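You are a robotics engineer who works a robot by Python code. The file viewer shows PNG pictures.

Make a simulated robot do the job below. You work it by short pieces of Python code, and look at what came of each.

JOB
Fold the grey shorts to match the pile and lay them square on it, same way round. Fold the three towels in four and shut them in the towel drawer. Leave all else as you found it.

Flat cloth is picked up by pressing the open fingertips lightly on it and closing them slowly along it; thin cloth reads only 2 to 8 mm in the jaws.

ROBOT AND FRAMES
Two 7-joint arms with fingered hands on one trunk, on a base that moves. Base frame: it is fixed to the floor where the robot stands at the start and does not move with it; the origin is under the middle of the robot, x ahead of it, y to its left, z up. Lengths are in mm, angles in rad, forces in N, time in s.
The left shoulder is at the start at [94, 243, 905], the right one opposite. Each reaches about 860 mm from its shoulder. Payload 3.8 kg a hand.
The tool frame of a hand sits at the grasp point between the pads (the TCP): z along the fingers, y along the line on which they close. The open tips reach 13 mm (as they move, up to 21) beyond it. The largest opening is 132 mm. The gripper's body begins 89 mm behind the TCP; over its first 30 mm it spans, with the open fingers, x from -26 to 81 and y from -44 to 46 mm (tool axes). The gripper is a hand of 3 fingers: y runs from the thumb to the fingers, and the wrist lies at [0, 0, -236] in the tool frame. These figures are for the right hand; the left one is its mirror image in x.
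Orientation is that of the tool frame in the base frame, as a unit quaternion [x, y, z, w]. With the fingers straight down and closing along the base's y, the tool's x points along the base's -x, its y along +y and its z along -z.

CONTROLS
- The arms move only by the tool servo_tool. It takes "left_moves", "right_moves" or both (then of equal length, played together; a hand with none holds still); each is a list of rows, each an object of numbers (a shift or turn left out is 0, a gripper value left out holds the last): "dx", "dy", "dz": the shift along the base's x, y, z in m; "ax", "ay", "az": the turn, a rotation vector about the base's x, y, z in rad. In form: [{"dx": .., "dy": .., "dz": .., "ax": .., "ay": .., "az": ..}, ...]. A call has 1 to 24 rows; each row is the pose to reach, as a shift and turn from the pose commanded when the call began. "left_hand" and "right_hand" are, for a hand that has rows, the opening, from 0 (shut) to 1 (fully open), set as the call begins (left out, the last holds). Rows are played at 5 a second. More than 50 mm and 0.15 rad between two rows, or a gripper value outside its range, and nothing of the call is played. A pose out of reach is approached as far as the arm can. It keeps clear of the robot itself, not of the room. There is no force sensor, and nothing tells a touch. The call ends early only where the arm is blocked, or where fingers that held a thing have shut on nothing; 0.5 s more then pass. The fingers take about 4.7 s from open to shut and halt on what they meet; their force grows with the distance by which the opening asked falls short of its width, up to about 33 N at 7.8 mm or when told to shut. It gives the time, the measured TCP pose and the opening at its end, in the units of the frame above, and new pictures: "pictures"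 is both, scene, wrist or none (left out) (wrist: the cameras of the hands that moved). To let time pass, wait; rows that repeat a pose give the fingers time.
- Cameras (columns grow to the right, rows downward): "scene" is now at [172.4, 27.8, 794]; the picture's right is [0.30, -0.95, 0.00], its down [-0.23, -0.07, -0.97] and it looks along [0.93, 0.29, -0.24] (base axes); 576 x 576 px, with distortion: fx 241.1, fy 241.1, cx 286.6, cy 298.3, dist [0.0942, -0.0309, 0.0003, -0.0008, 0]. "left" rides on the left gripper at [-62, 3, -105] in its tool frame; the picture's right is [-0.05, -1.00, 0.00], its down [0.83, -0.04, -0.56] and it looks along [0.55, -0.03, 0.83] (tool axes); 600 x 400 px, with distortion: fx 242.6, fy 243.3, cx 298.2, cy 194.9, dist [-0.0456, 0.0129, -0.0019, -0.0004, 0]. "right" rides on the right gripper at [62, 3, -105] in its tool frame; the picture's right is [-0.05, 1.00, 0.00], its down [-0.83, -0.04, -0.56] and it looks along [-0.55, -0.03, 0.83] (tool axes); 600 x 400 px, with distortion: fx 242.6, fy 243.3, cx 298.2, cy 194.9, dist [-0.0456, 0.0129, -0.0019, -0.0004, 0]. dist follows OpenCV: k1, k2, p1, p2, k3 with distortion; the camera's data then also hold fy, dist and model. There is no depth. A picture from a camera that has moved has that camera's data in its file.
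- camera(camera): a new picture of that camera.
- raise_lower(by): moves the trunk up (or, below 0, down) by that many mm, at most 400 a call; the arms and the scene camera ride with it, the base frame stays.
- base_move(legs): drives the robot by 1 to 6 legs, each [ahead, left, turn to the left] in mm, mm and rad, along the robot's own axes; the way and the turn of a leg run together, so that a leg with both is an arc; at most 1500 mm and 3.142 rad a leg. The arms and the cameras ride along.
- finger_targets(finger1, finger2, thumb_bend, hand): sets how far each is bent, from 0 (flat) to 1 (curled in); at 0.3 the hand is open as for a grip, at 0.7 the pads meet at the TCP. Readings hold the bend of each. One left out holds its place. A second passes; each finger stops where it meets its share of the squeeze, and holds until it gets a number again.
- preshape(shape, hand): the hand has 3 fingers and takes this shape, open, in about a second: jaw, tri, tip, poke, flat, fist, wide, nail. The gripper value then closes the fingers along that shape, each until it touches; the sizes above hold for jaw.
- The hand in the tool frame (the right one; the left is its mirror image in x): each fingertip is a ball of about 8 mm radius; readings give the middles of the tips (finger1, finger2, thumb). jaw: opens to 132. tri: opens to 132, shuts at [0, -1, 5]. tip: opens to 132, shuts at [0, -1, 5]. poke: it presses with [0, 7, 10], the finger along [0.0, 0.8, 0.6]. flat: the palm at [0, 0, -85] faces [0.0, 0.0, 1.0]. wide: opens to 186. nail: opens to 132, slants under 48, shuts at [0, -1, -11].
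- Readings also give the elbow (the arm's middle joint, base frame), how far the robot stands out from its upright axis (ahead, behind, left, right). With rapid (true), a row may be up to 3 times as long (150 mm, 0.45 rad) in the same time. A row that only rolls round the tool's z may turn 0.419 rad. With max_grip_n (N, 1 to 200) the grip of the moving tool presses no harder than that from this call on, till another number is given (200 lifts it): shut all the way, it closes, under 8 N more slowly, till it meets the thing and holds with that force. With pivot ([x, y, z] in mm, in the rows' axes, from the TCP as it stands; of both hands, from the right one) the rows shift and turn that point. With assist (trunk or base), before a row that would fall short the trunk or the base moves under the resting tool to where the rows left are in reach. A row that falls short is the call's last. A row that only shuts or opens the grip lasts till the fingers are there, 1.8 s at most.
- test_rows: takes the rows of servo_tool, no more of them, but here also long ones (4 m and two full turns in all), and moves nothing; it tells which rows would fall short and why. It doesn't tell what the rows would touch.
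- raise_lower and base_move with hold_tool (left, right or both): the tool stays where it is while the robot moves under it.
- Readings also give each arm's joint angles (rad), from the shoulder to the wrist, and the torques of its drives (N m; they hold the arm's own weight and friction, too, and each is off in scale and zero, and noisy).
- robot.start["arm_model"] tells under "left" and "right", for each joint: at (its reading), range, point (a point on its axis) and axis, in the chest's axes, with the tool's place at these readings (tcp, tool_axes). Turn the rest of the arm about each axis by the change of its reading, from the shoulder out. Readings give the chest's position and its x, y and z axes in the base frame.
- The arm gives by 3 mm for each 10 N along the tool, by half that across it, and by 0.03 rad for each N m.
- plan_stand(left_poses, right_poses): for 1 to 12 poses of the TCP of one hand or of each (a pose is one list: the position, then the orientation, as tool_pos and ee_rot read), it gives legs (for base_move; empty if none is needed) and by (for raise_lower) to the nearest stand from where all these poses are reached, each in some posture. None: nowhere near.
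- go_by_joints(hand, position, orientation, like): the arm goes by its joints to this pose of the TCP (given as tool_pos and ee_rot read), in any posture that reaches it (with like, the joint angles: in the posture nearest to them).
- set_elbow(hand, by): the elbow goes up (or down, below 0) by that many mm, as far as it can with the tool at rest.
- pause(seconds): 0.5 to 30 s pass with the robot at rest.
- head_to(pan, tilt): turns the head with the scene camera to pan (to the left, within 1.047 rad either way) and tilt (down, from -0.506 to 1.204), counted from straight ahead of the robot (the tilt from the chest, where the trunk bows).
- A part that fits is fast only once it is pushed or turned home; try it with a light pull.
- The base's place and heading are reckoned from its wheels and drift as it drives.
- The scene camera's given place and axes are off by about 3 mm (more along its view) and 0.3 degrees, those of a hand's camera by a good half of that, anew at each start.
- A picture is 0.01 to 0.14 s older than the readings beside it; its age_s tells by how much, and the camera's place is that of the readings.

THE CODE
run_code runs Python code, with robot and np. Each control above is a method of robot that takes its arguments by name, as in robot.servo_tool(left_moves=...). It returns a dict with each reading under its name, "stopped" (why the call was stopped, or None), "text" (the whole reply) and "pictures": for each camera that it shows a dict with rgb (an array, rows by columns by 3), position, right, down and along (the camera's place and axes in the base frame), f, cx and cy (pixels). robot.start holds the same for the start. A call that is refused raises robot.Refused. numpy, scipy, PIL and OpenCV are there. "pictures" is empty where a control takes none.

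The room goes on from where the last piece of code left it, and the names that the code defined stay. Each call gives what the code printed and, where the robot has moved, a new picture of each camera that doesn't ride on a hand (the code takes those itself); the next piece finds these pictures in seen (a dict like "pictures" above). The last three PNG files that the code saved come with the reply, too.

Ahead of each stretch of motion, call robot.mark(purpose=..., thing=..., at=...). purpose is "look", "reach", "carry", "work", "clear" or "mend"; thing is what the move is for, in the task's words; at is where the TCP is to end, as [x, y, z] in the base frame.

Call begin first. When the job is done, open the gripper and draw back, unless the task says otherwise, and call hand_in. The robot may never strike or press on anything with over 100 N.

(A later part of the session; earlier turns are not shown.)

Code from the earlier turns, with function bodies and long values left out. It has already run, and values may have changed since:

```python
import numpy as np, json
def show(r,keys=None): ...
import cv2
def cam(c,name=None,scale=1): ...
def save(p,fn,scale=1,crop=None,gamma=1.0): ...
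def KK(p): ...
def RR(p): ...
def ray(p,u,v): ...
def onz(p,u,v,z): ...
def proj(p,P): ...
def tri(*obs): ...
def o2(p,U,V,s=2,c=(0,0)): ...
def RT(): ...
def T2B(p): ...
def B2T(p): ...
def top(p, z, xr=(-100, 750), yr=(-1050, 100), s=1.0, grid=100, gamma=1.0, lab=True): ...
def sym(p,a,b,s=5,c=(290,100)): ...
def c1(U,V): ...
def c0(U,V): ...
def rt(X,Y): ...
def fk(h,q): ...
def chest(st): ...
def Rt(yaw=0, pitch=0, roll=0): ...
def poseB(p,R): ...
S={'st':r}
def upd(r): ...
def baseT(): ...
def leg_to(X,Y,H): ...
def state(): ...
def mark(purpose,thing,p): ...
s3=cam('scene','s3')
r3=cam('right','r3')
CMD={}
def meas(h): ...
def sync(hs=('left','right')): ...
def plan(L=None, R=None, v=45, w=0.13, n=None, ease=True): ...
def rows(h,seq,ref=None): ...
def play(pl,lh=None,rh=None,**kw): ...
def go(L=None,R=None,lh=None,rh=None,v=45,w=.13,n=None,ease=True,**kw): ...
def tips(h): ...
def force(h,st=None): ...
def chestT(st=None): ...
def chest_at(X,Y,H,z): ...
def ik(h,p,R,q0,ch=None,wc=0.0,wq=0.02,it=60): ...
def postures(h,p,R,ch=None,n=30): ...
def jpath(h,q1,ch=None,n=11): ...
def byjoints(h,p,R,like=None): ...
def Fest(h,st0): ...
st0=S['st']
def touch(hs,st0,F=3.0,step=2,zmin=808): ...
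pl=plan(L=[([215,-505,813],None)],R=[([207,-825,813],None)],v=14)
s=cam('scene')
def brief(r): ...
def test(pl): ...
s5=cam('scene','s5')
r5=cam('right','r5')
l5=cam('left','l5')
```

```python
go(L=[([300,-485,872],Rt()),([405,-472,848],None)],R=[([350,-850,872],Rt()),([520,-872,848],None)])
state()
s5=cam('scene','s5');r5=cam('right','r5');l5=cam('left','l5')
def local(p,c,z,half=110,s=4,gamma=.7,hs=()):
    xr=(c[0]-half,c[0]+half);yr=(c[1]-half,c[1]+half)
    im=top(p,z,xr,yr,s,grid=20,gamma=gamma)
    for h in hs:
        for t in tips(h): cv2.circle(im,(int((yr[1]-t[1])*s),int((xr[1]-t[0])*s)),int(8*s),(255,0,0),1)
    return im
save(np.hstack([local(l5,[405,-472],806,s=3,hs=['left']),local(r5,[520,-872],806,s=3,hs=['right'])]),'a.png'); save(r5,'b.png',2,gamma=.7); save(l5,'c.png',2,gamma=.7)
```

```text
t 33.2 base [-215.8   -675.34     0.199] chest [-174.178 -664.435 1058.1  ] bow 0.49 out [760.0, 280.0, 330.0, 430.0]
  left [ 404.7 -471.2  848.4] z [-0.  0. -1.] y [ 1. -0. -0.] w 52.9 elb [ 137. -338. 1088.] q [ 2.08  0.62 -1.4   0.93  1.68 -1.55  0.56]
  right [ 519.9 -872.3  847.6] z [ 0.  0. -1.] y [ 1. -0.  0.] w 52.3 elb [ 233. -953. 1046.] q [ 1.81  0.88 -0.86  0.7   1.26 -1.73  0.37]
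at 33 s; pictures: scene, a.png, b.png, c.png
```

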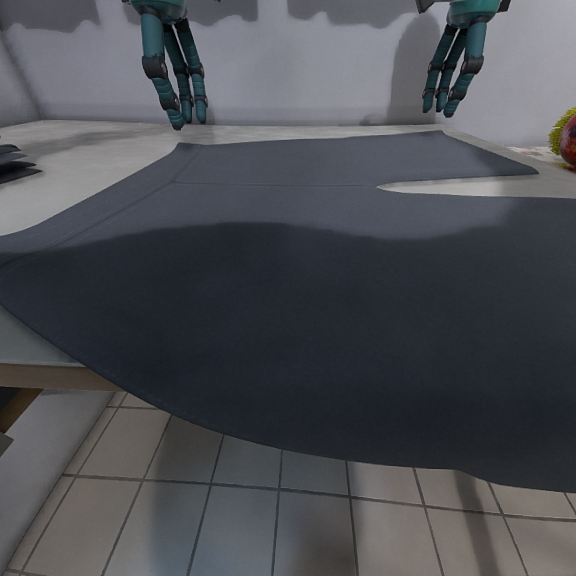

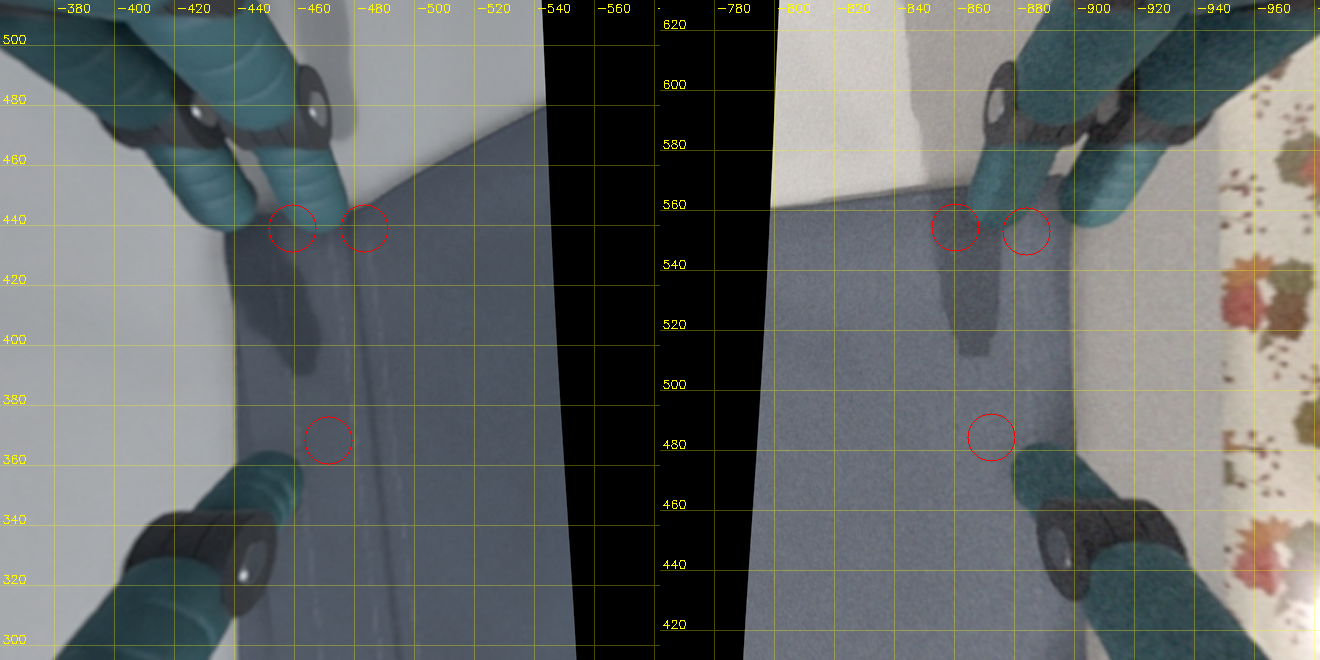

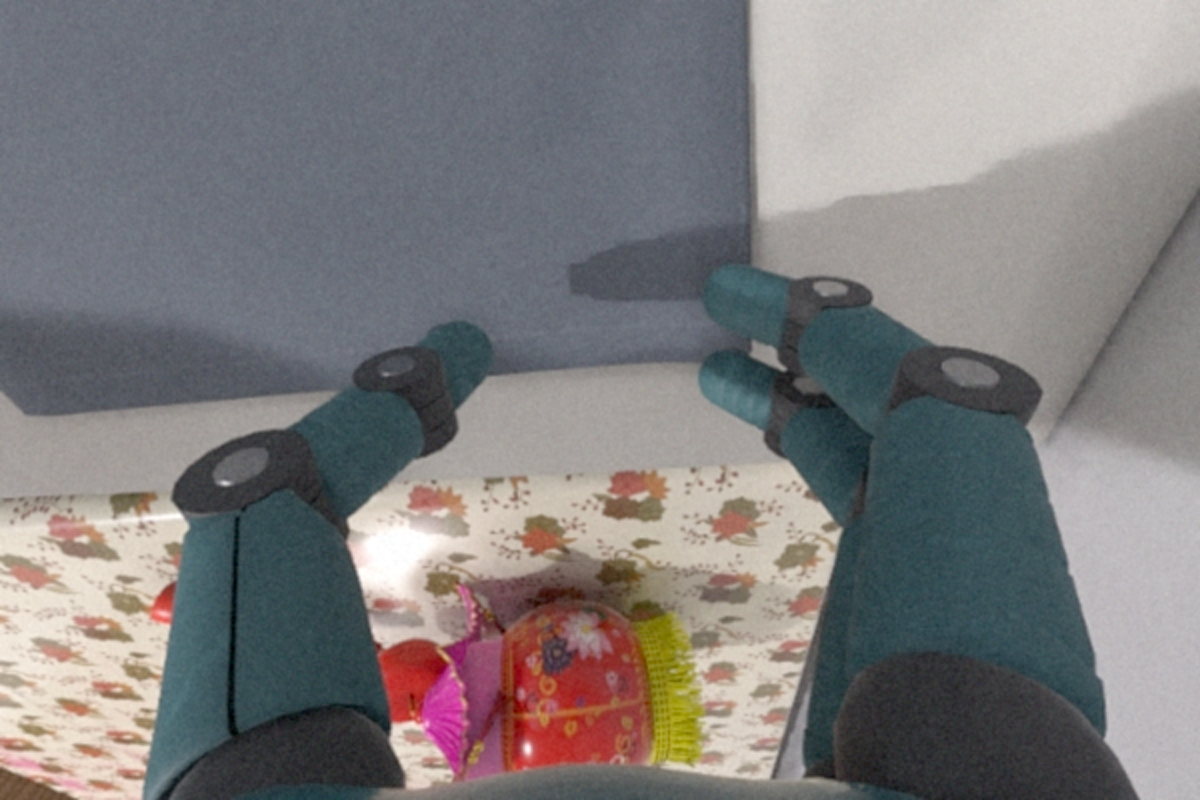

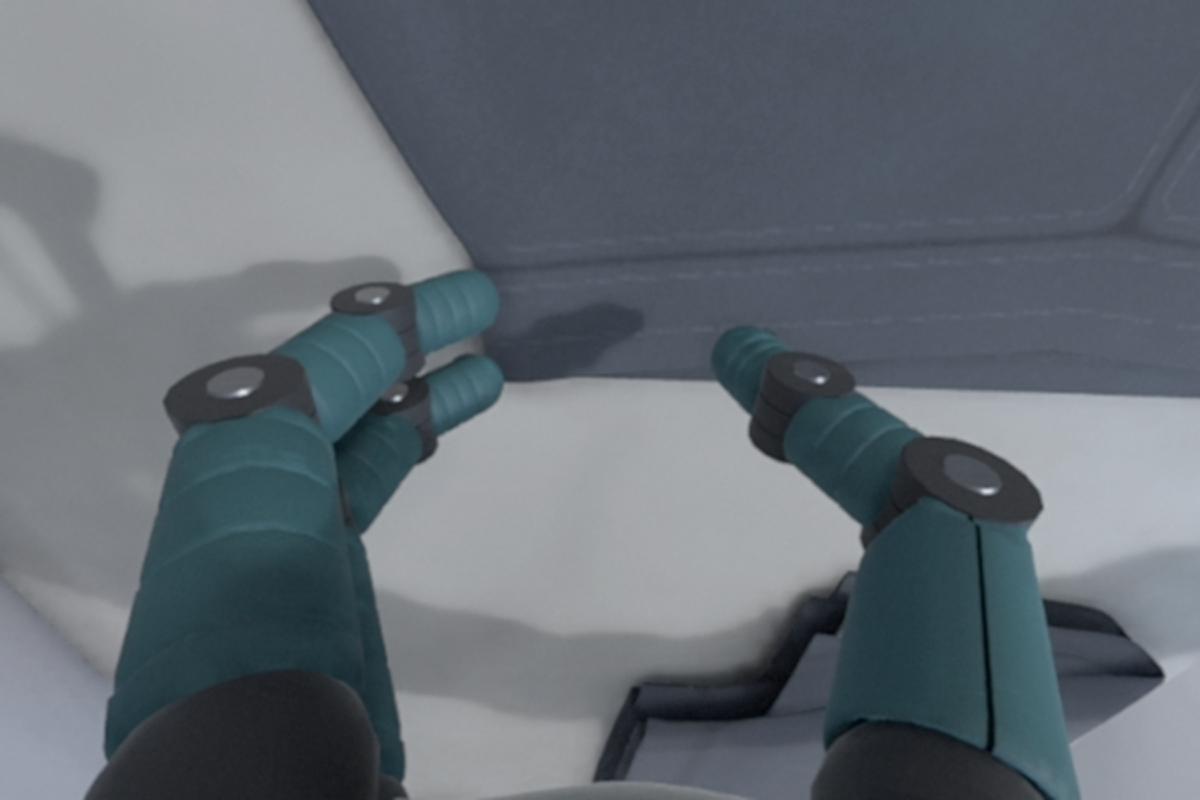

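```python
pl=plan(L=[([421,-466,828],None)],R=[([537,-870,828],None)],v=12);test(pl)
play(pl,lh=.47,rh=.53)
go(L=[([421,-466,820],None)],R=[([537,-870,820],None)],n=2);st0=S['st']
go(L=[([421,-466,816],None)],R=[([537,-870,816],None)],n=1)
touch(['left','right'],st0,F=4,zmin=808)
r5=cam('right','r5');l5=cam('left','l5')
save(cam('scene'),'a.png',4,crop=(130,60,500,200),gamma=.7);save(r5,'b.png',2,gamma=.7); save(l5,'c.png',2,gamma=.7)
```

```text
4 rows: every row is in reach
left cmd 814.0 [ 419.7 -465.9  815. ] [-0.7  1.2  1.8] [0.51, 0.51, 0.51] 61.5
right cmd 814.0 [ 536.7 -870.1  814.2] [ 0.  -0.1  0.4] [0.49, 0.49, 0.49] 69.3
left cmd 812.0 [ 420.3 -465.9  814.9] [-1.2  1.3  5.5] [0.51, 0.51, 0.51] 61.9
right cmd 812.0 [ 536.3 -870.3  812.4] [ 0.8 -0.   0.1] [0.49, 0.49, 0.49] 69.3
left cmd 812.0 [ 419.9 -465.9  814.8] [-0.8  1.   7.3] [0.51, 0.51, 0.51] 61.7
right cmd 810.0 [ 536.4 -870.3  811.9] [ 0.5 -0.1  2.3] [0.49, 0.49, 0.49] 69.1
left cmd 812.0 [ 419.8 -466.   814.6] [0.3 0.3 5.8] [0.51, 0.51, 0.51] 61.7
right cmd 808.0 [ 536.2 -870.1  811.4] [ 0.5 -0.9  6. ] [0.49, 0.49, 0.49] 68.9
at 38 s; pictures: scene, a.png, b.png, c.png
```

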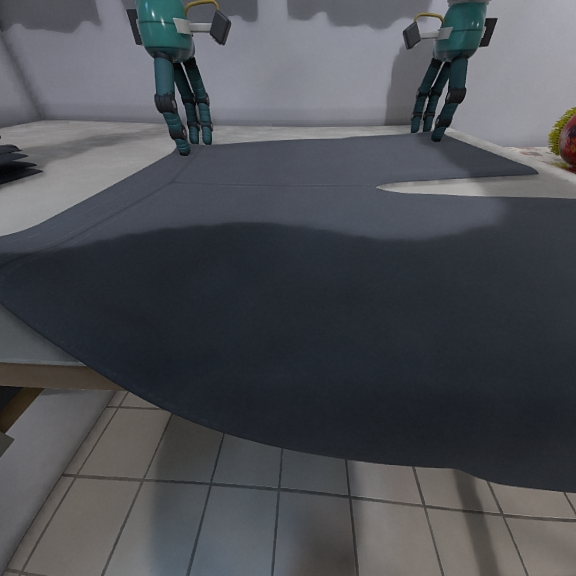

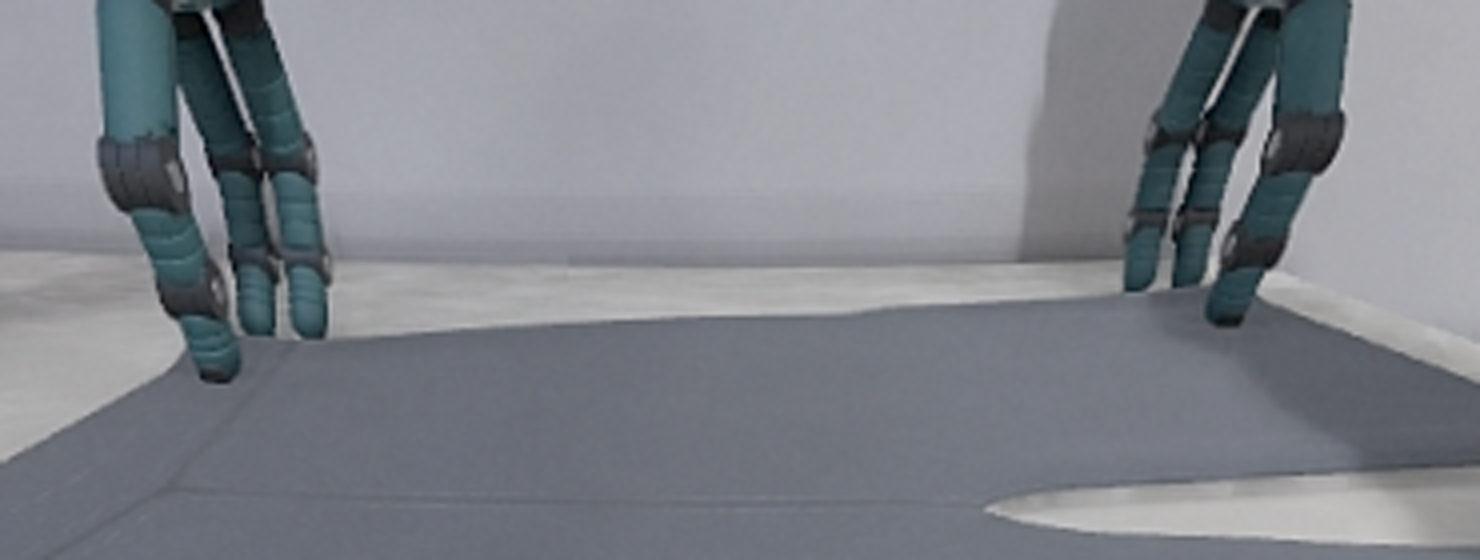

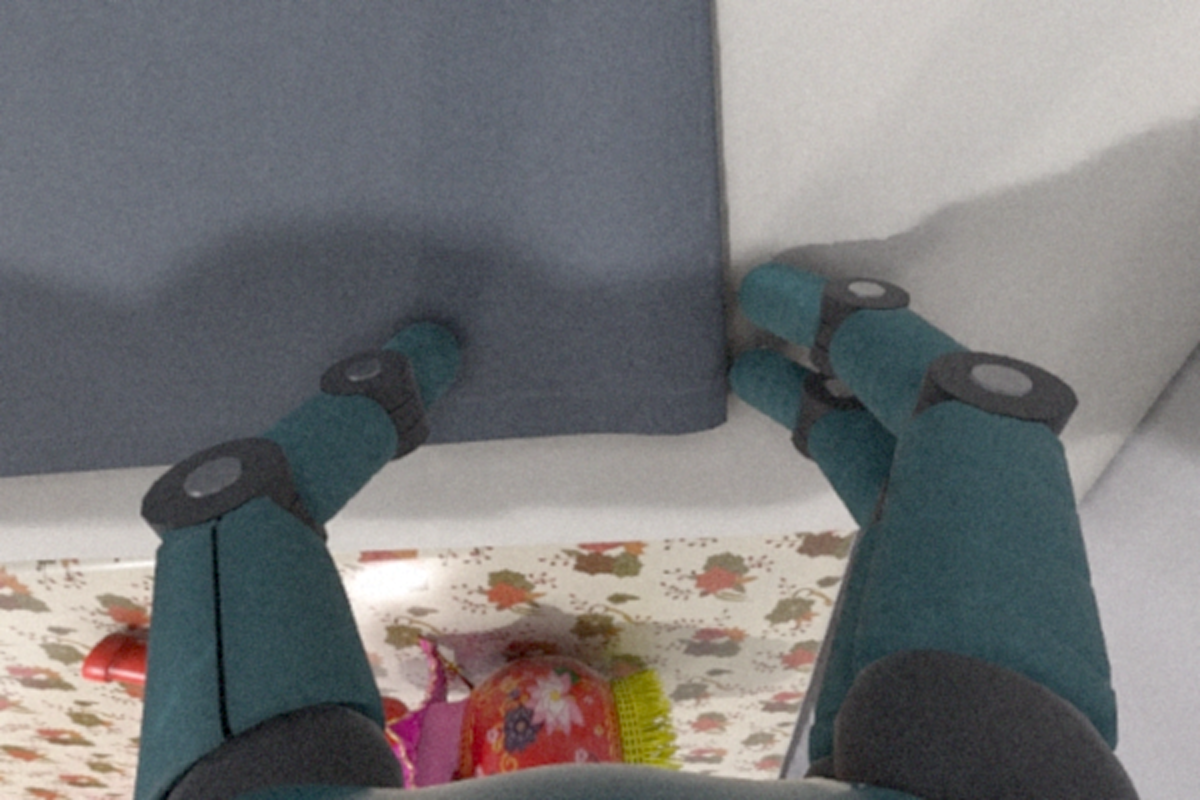

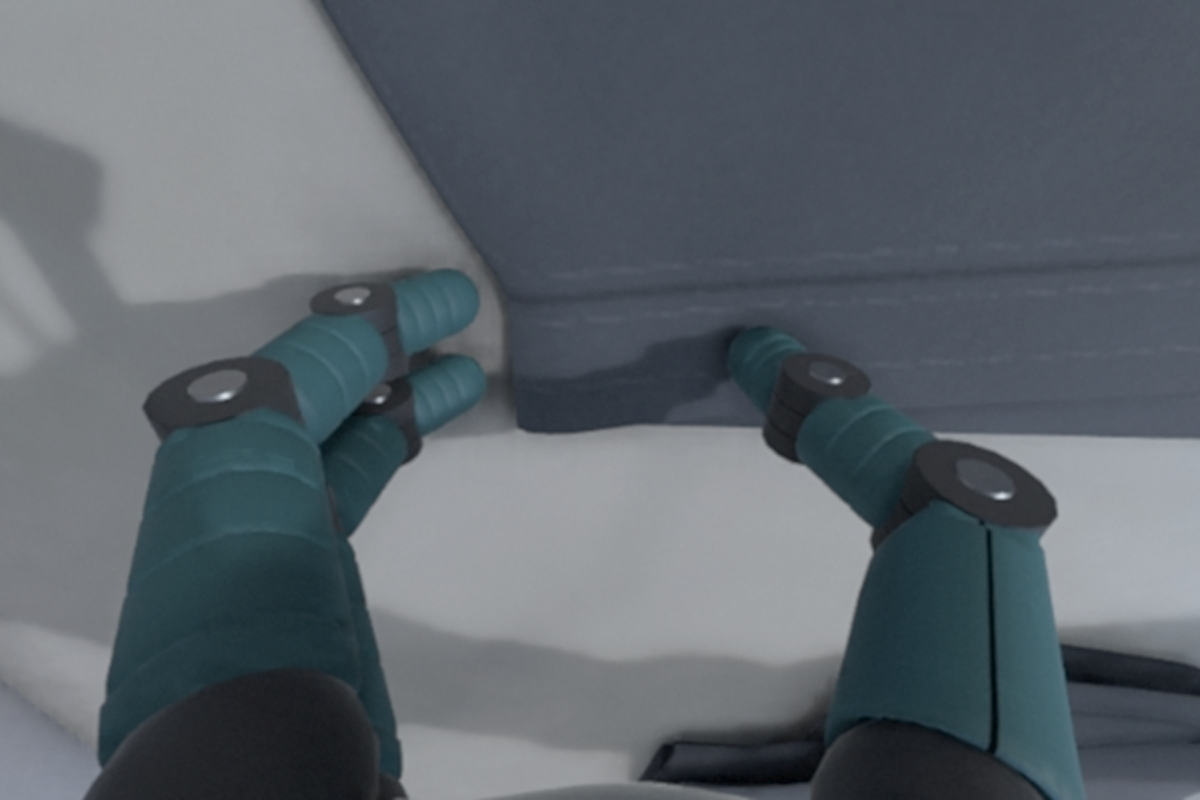

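```python
def hold(hs,n=1,**kw):
    return play({h:[CMD[h]]*n for h in hs},**kw)
def wr(fn,hs=('left','right'),crop=(150,60,450,300),s=2.2):
    ims=[]
    for h in hs:
        im=cam(h)['rgb'][crop[1]:crop[3],crop[0]:crop[2]]; ims.append(cv2.resize((255*(im/255.)**.7).astype(np.uint8),None,fx=s,fy=s,interpolation=cv2.INTER_CUBIC))
    save(np.hstack(ims),fn)
mark('work','grey shorts',[537,-870,810])
hold(['left','right'],lh=.2,rh=.22); wr('a.png'); print([(S['st'][h+'_grip_width'],meas(h)[0].round(1),Fest(h,st0).round(1)) for h in CMD])
save(cam('scene'),'b.png',4,crop=(130,60,500,200),gamma=.7)
```

```text
[(14.9, array([ 420.2, -466.2,  813.2]), array([-0.1, -1. ,  1.9])), (18.9, array([ 536.4, -869.6,  808.9]), array([-0.7,  2.1,  2.2]))]
at 41 s; pictures: scene, a.png, b.png
```

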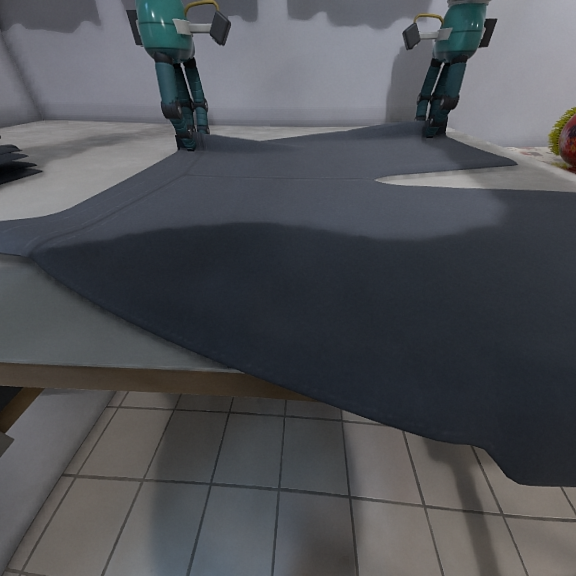

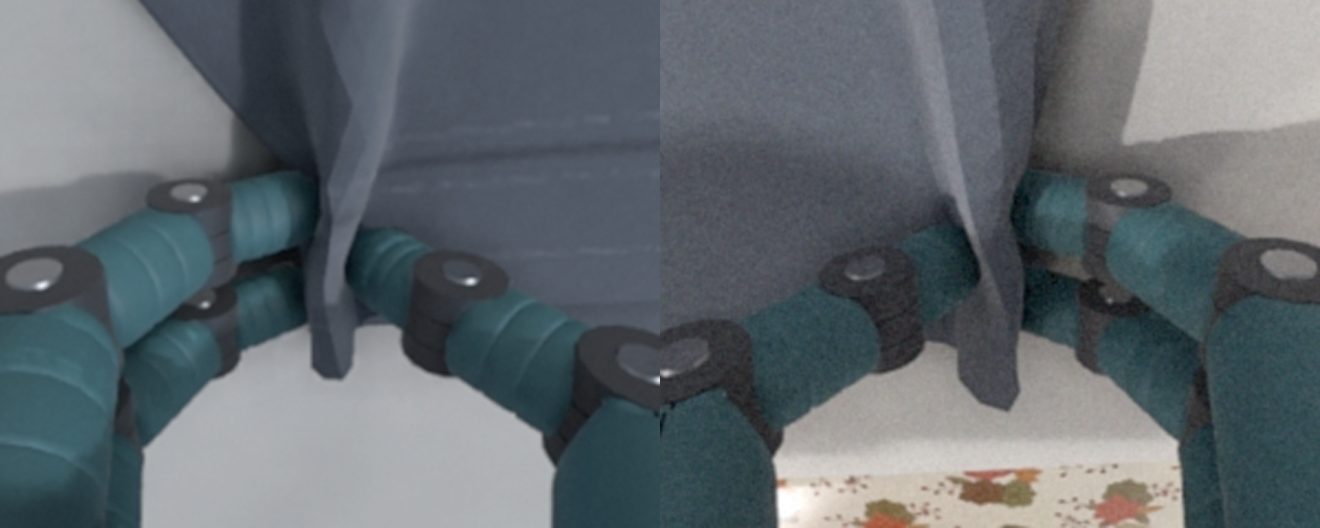

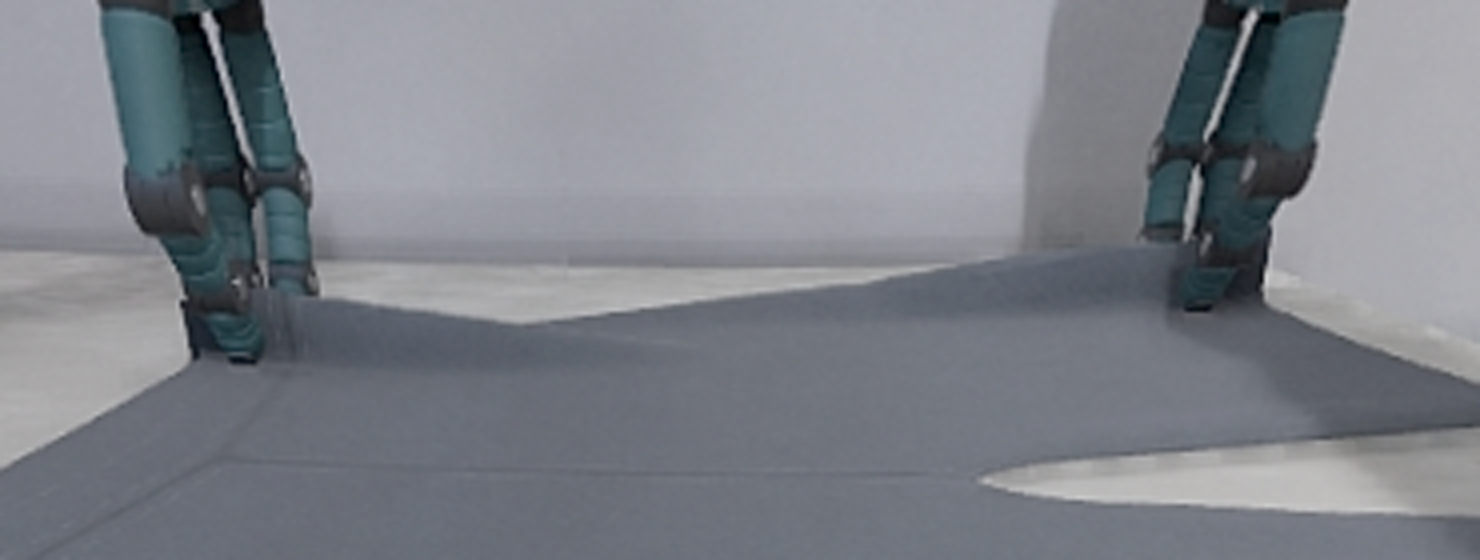

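```python
hold(['left','right'],lh=0,rh=0); print([(S['st'][h+'_grip_width'],S['st'][h+'_bend'],S['st'][h+'_fingertips']) for h in CMD])
go(L=[([410,-466,850],None)],R=[([524,-870,862],None)],v=18)
print([(S['st'][h+'_grip_width']) for h in CMD]);wr('a.png');s6=cam('scene','s6');save(s6,'b.png',2,gamma=.7)
for z in (803,): print([B2T(onz(*o2(s6,*uv),z)).round() for uv in [(760,357)]])
```

```text
[(8.6, [0.7, 0.7, 0.68], [[-13.0, 9.2, 4.1], [11.9, 8.4, 4.3], [0.3, -7.9, 0.3]]), (8.2, [0.71, 0.71, 0.68], [[11.1, 7.7, 2.0], [-12.5, 7.0, 3.1], [0.3, -7.8, 1.7]])]
[8.2, 7.8]
[array([ 285., -738.,  803.])]
at 44 s; pictures: scene, a.png, b.png
```

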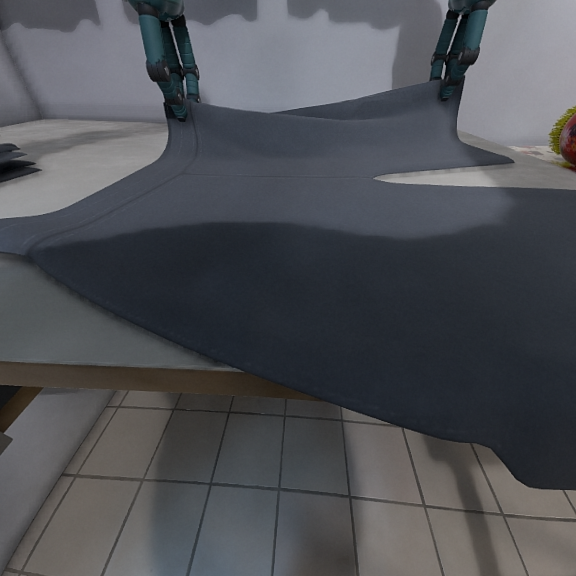

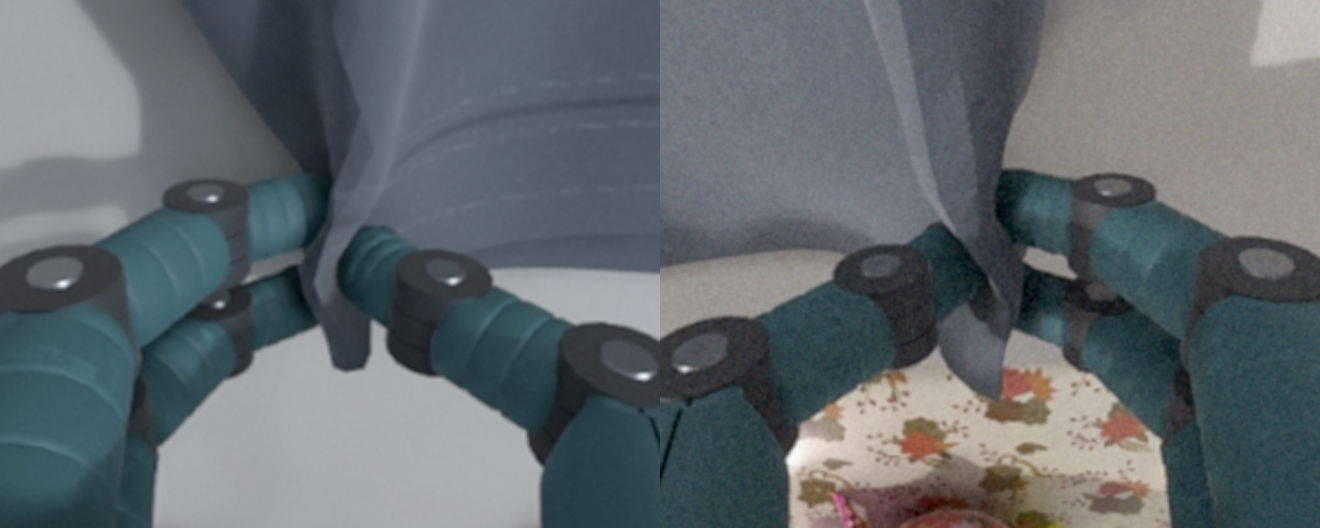

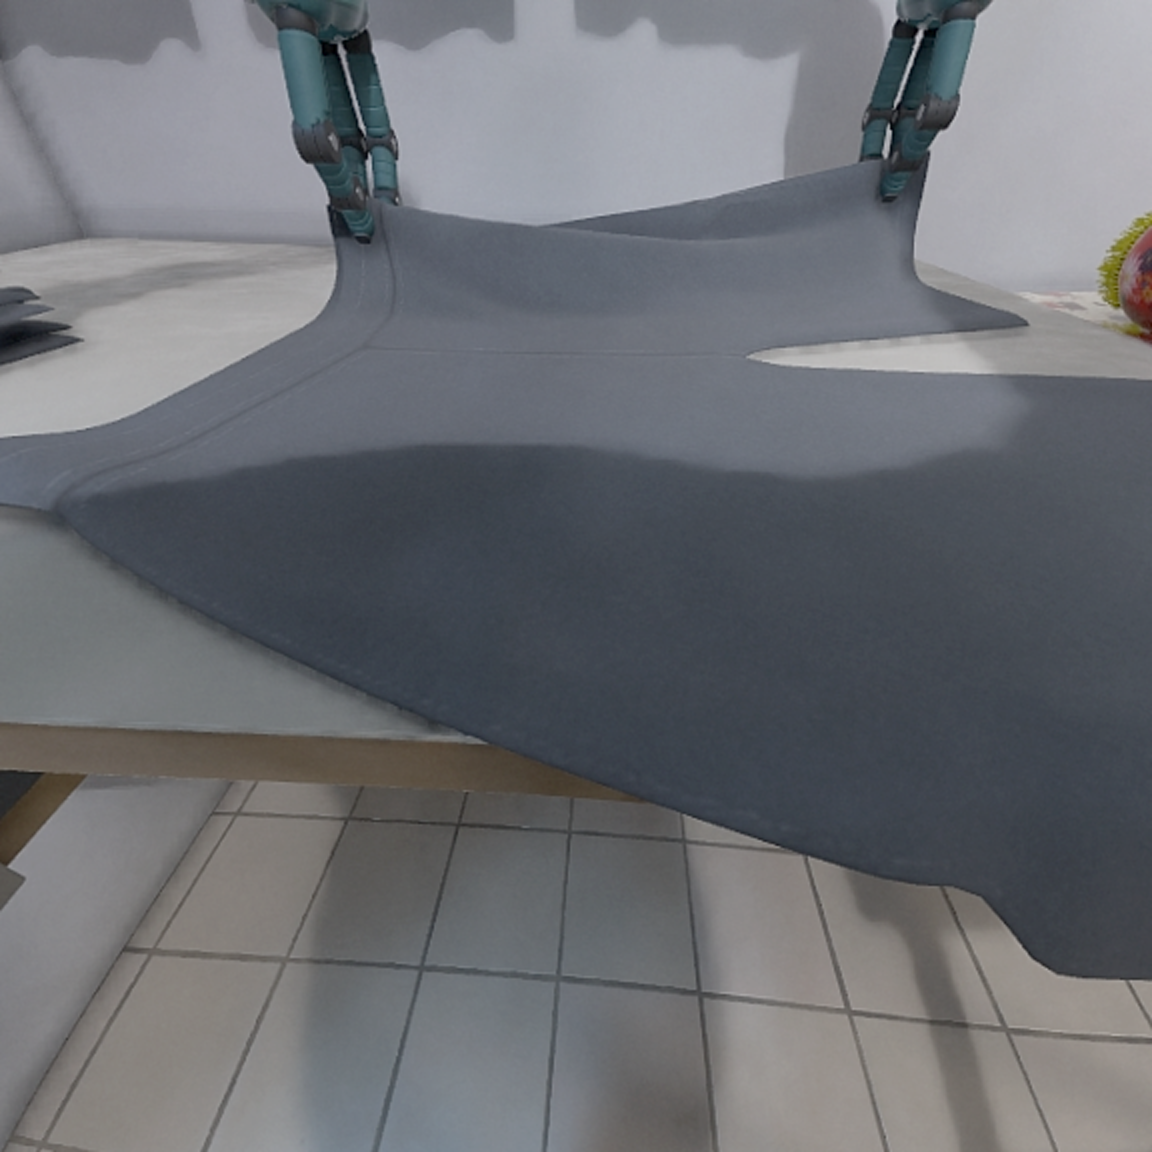

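```python
D=np.pi/180
XC=278
def arc(Lf,Y,angs,rs,pit): return [([XC+Lf*r*np.cos(a*D),Y,812+Lf*r*np.sin(a*D)],Rt(0,p*D)) for a,r,p in zip(angs,rs,pit)]
angs=[35,60,90];pit=[8,20,32]
pl=plan(L=arc(134,-466,angs,[1.0,.98,.98],pit),R=arc(243,-870,angs,[.97,.96,.97],pit),v=32);test(pl)
mark('work','grey shorts',[40,-870,835])
if play(pl):
    state()
    upd(robot.base_move(legs=[leg_to(-370,-670,0.05)],hold_tool='both'))
    upd(robot.raise_lower(by=120,hold_tool='both')); sync(); state()
s6=cam('scene','s6');save(s6,'b.png',2,gamma=.7)
```

```text
12 rows: every row is in reach
t 47.0 base [-215.8   -675.34     0.199] chest [-173.956 -664.464 1057.4  ] bow 0.50 out [560.0, 280.0, 490.0, 590.0]
  left [ 277.1 -465.4  943.9] z [ 0.53 -0.   -0.85] y [0.85 0.   0.53] w 8.2 elb [  31. -191. 1154.] q [ 2.18  1.22 -1.36  2.19  1.31 -1.35  1.33]
  right [ 277.9 -869.3 1047.5] z [ 0.53 -0.   -0.85] y [0.85 0.   0.53] w 7.6 elb [   97. -1143.  1141.] q [ 1.79  1.67 -0.57  2.33  1.62 -1.77  1.31]
t 53.4 base [-366.378 -668.59     0.043] chest [-385.765 -668.523 1181.6  ] bow 0.13 out [690.0, 280.0, 450.0, 490.0]
  left [ 279.3 -467.   940.5] z [ 0.53 -0.   -0.85] y [0.85 0.   0.53] w 8.2 elb [ -68. -281. 1219.] q [ 1.63  0.87 -1.58  1.4   1.23 -0.94  1.02]
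  right [ 279.4 -869.7 1045.7] z [ 0.53  0.   -0.85] y [ 0.85 -0.    0.53] w 7.6 elb [  -58. -1075.  1194.] q [ 1.44  0.99 -0.99  1.52  1.13 -1.38  0.87]
at 54 s; pictures: scene, b.png
```

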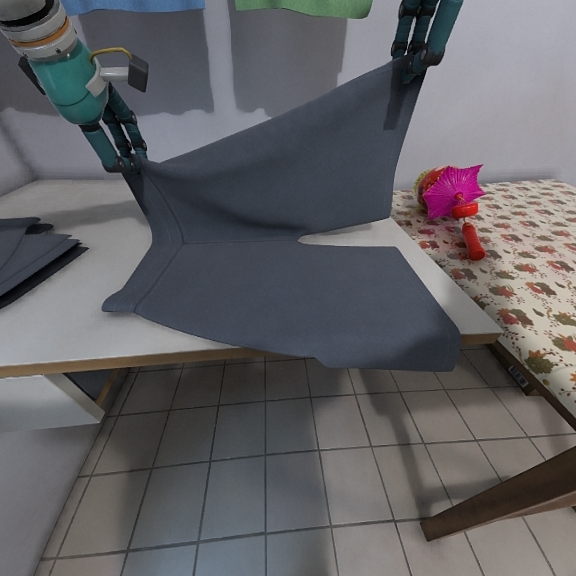

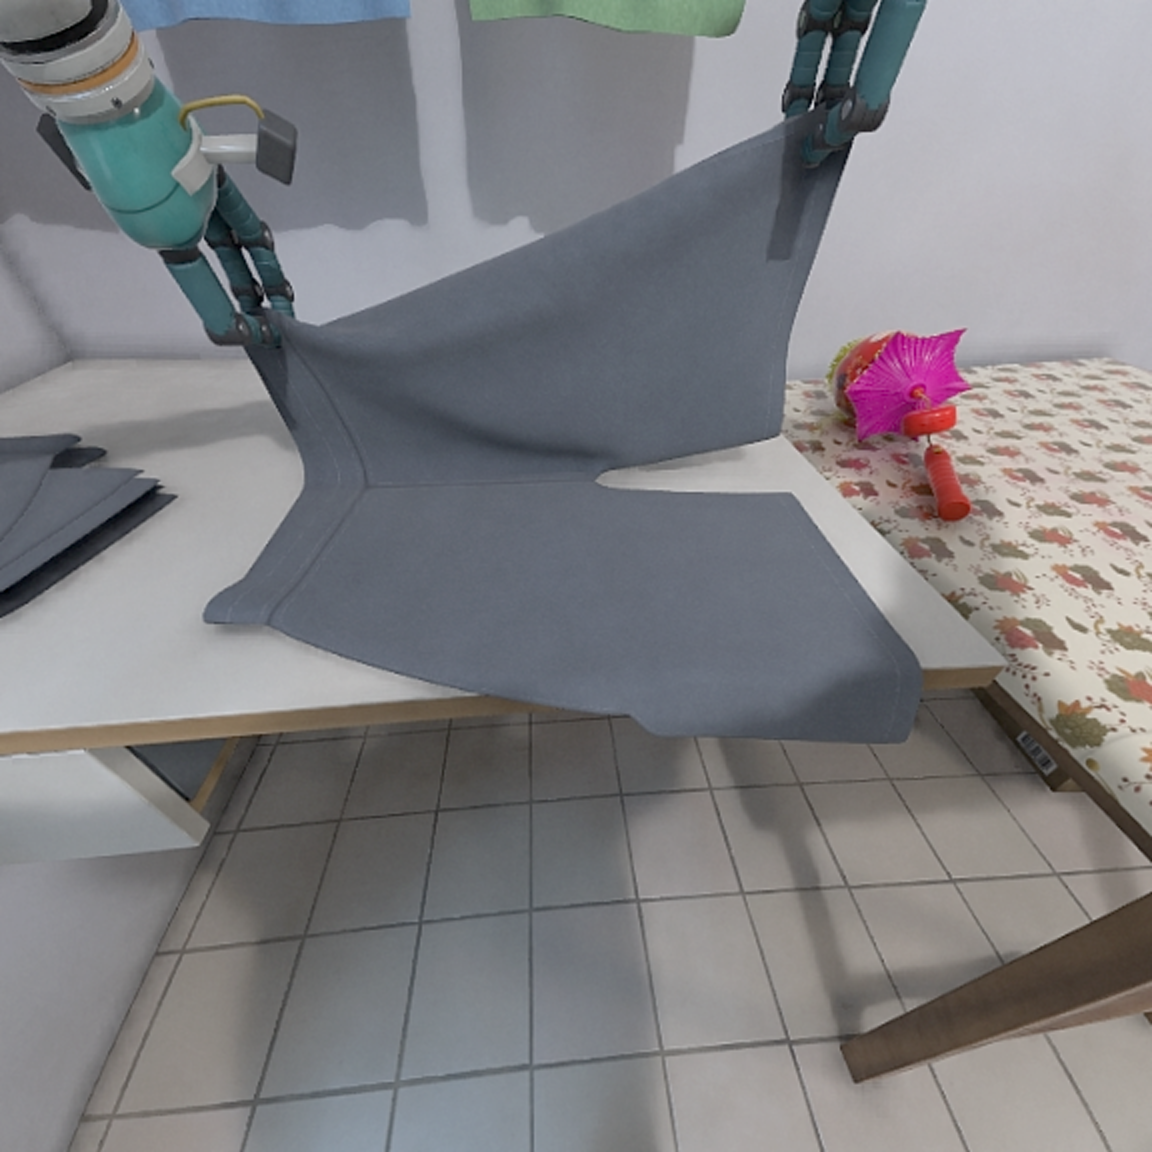

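```python
save(top(s6,803,xr=(-120,480),yr=(-1000,-350),s=1.7,grid=50,gamma=.7),'a.png')
r6=cam('right','r6');l6=cam('left','l6')
save(r6,'b.png',2,gamma=.7); save(l6,'c.png',2,gamma=.7)
for h in CMD: print(proj(s6,T2B(tips(h)))*2+.5)
for n,uv,z in[('seam mid',(367,487),803),('crotch',(595,480),803),('waist near',(204,614),808),('wseam near',(270,626),804),('hem in',(792,493),803),('tFR',(1006,667),800),('edge',(0,731),800),('tBL',(74,360),800)]: print(n,B2T(onz(*o2(s6,*uv),z)).round())
```

```text
[[296.944 328.231]
 [265.47  328.841]
 [277.606 340.769]]
[[792.406 147.763]
 [824.408 150.147]
 [813.18  159.378]]
seam mid [ 284. -494.  803.]
crotch [ 285. -727.  803.]
waist near [  96. -432.  808.]
wseam near [  84. -477.  804.]
hem in [ 240. -918.  803.]
tFR [  15. -962.  800.]
edge [  14. -361.  800.]
tBL [710.  31. 800.]
at 55 s; pictures: a.png, b.png, c.png
```

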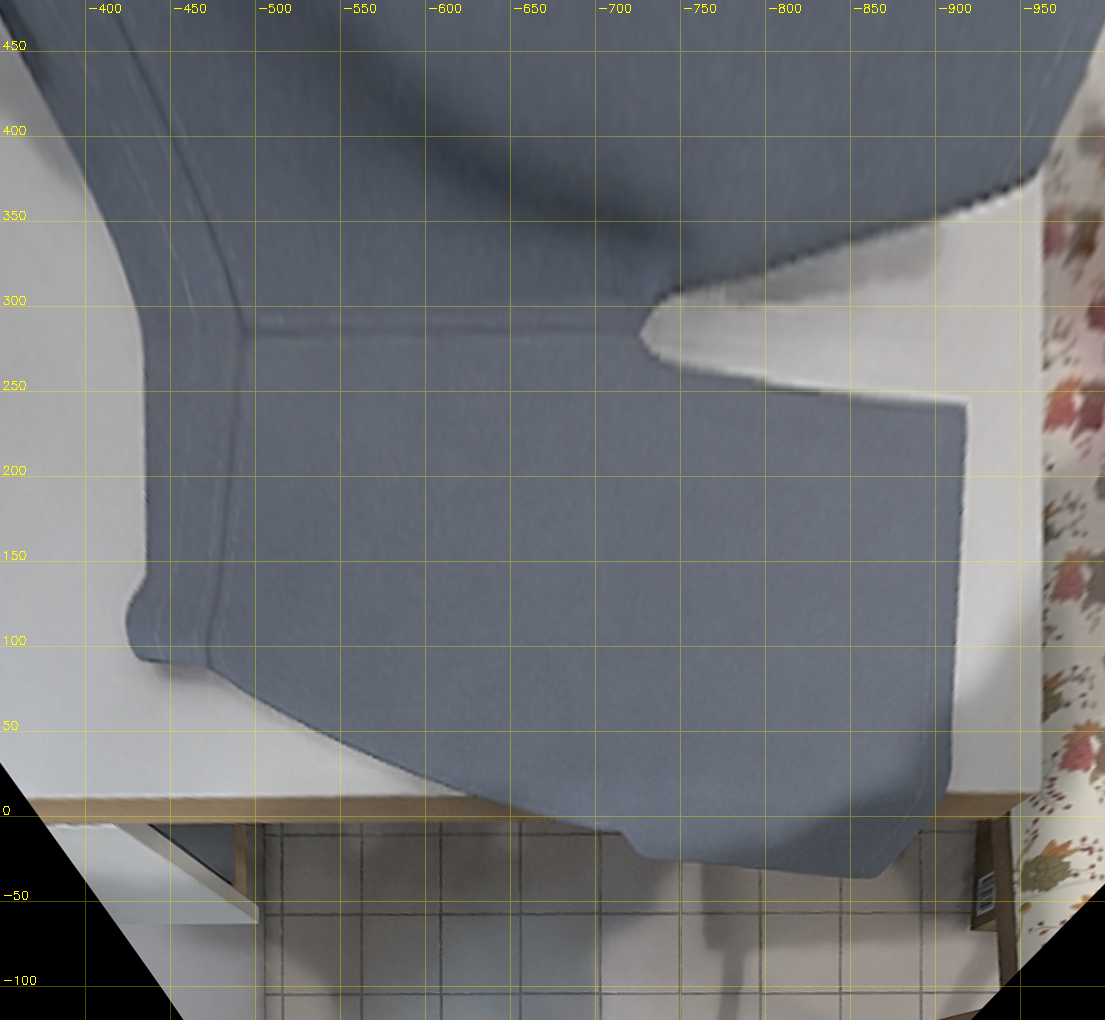

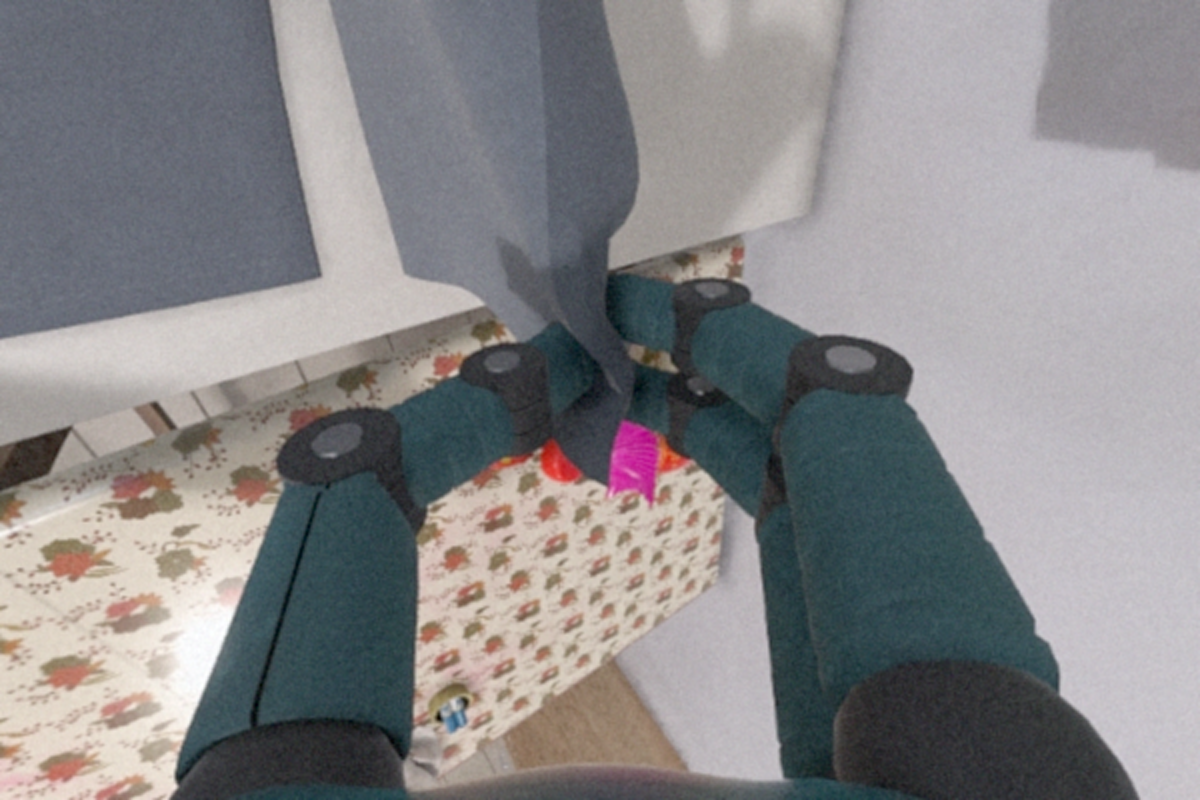

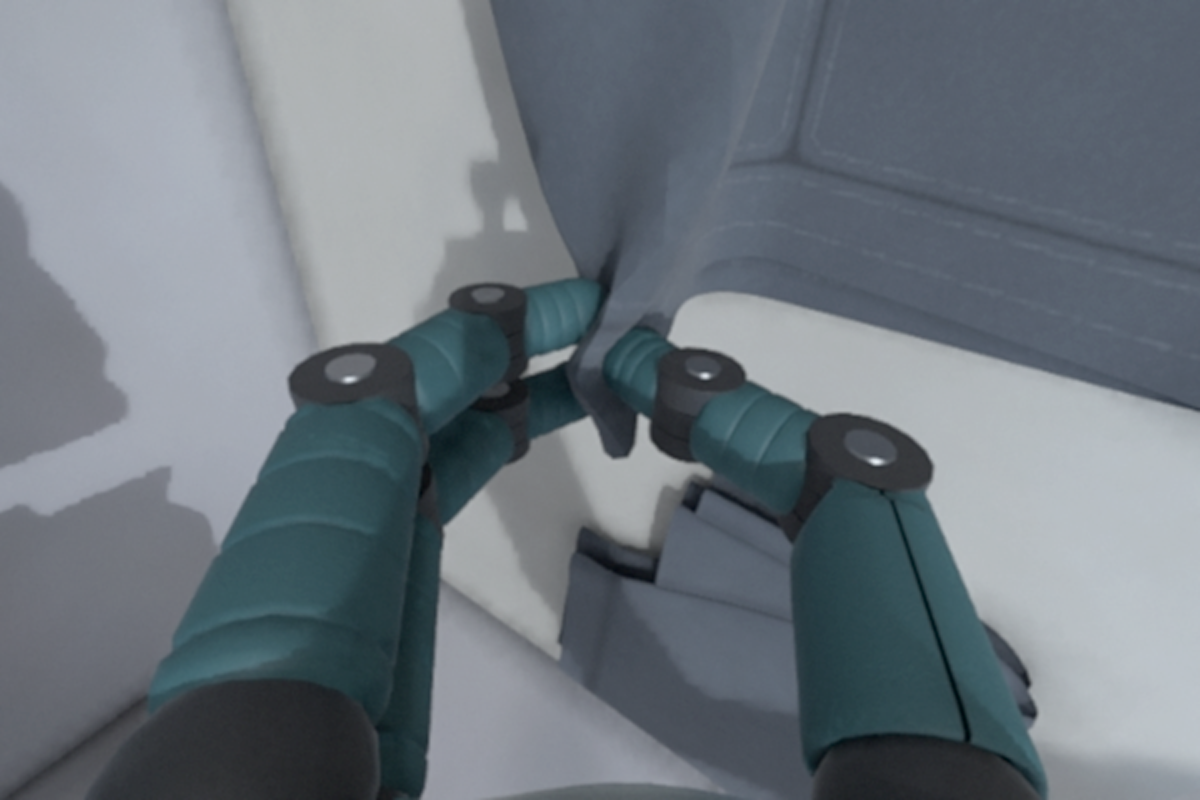

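```python
XC=283
Lw=arc(134,-466,[115,140],[1.0,1.0],[42,50])+[([152,-466,838],Rt(0,55*D))]
Rw=arc(243,-870,[115,140],[.98,.98],[42,50])+[([40,-870,842],Rt(0,55*D))]
pl=plan(L=Lw,R=Rw,v=30);r=test(pl)
if 'every row' in r['text']: play(pl)
state()
s7=cam('scene','s7');save(s7,'a.png',2,gamma=.7);r7=cam('right','r7');l7=cam('left','l7')
save(r7,'b.png',2,gamma=.7); save(l7,'c.png',2,gamma=.7)
```

```text
13 rows: every row is in reach
t 57.6 base [-366.378 -668.59     0.043] chest [-386.303 -668.498 1181.7  ] bow 0.13 out [550.0, 280.0, 510.0, 560.0]
  left [ 152.  -466.1  840.2] z [ 0.82 -0.   -0.57] y [ 0.57 -0.    0.82] w 8.2 elb [-121. -217. 1124.] q [ 1.24  0.98 -1.66  2.01  0.05 -1.14  1.87]
  right [  40.3 -869.8  844. ] z [ 0.82 -0.   -0.57] y [0.57 0.   0.82] w 7.3 elb [ -186. -1158.  1049.] q [ 0.69  1.11 -1.31  2.4  -0.2  -1.45  1.68]
at 58 s; pictures: scene, a.png, b.png, c.png
```

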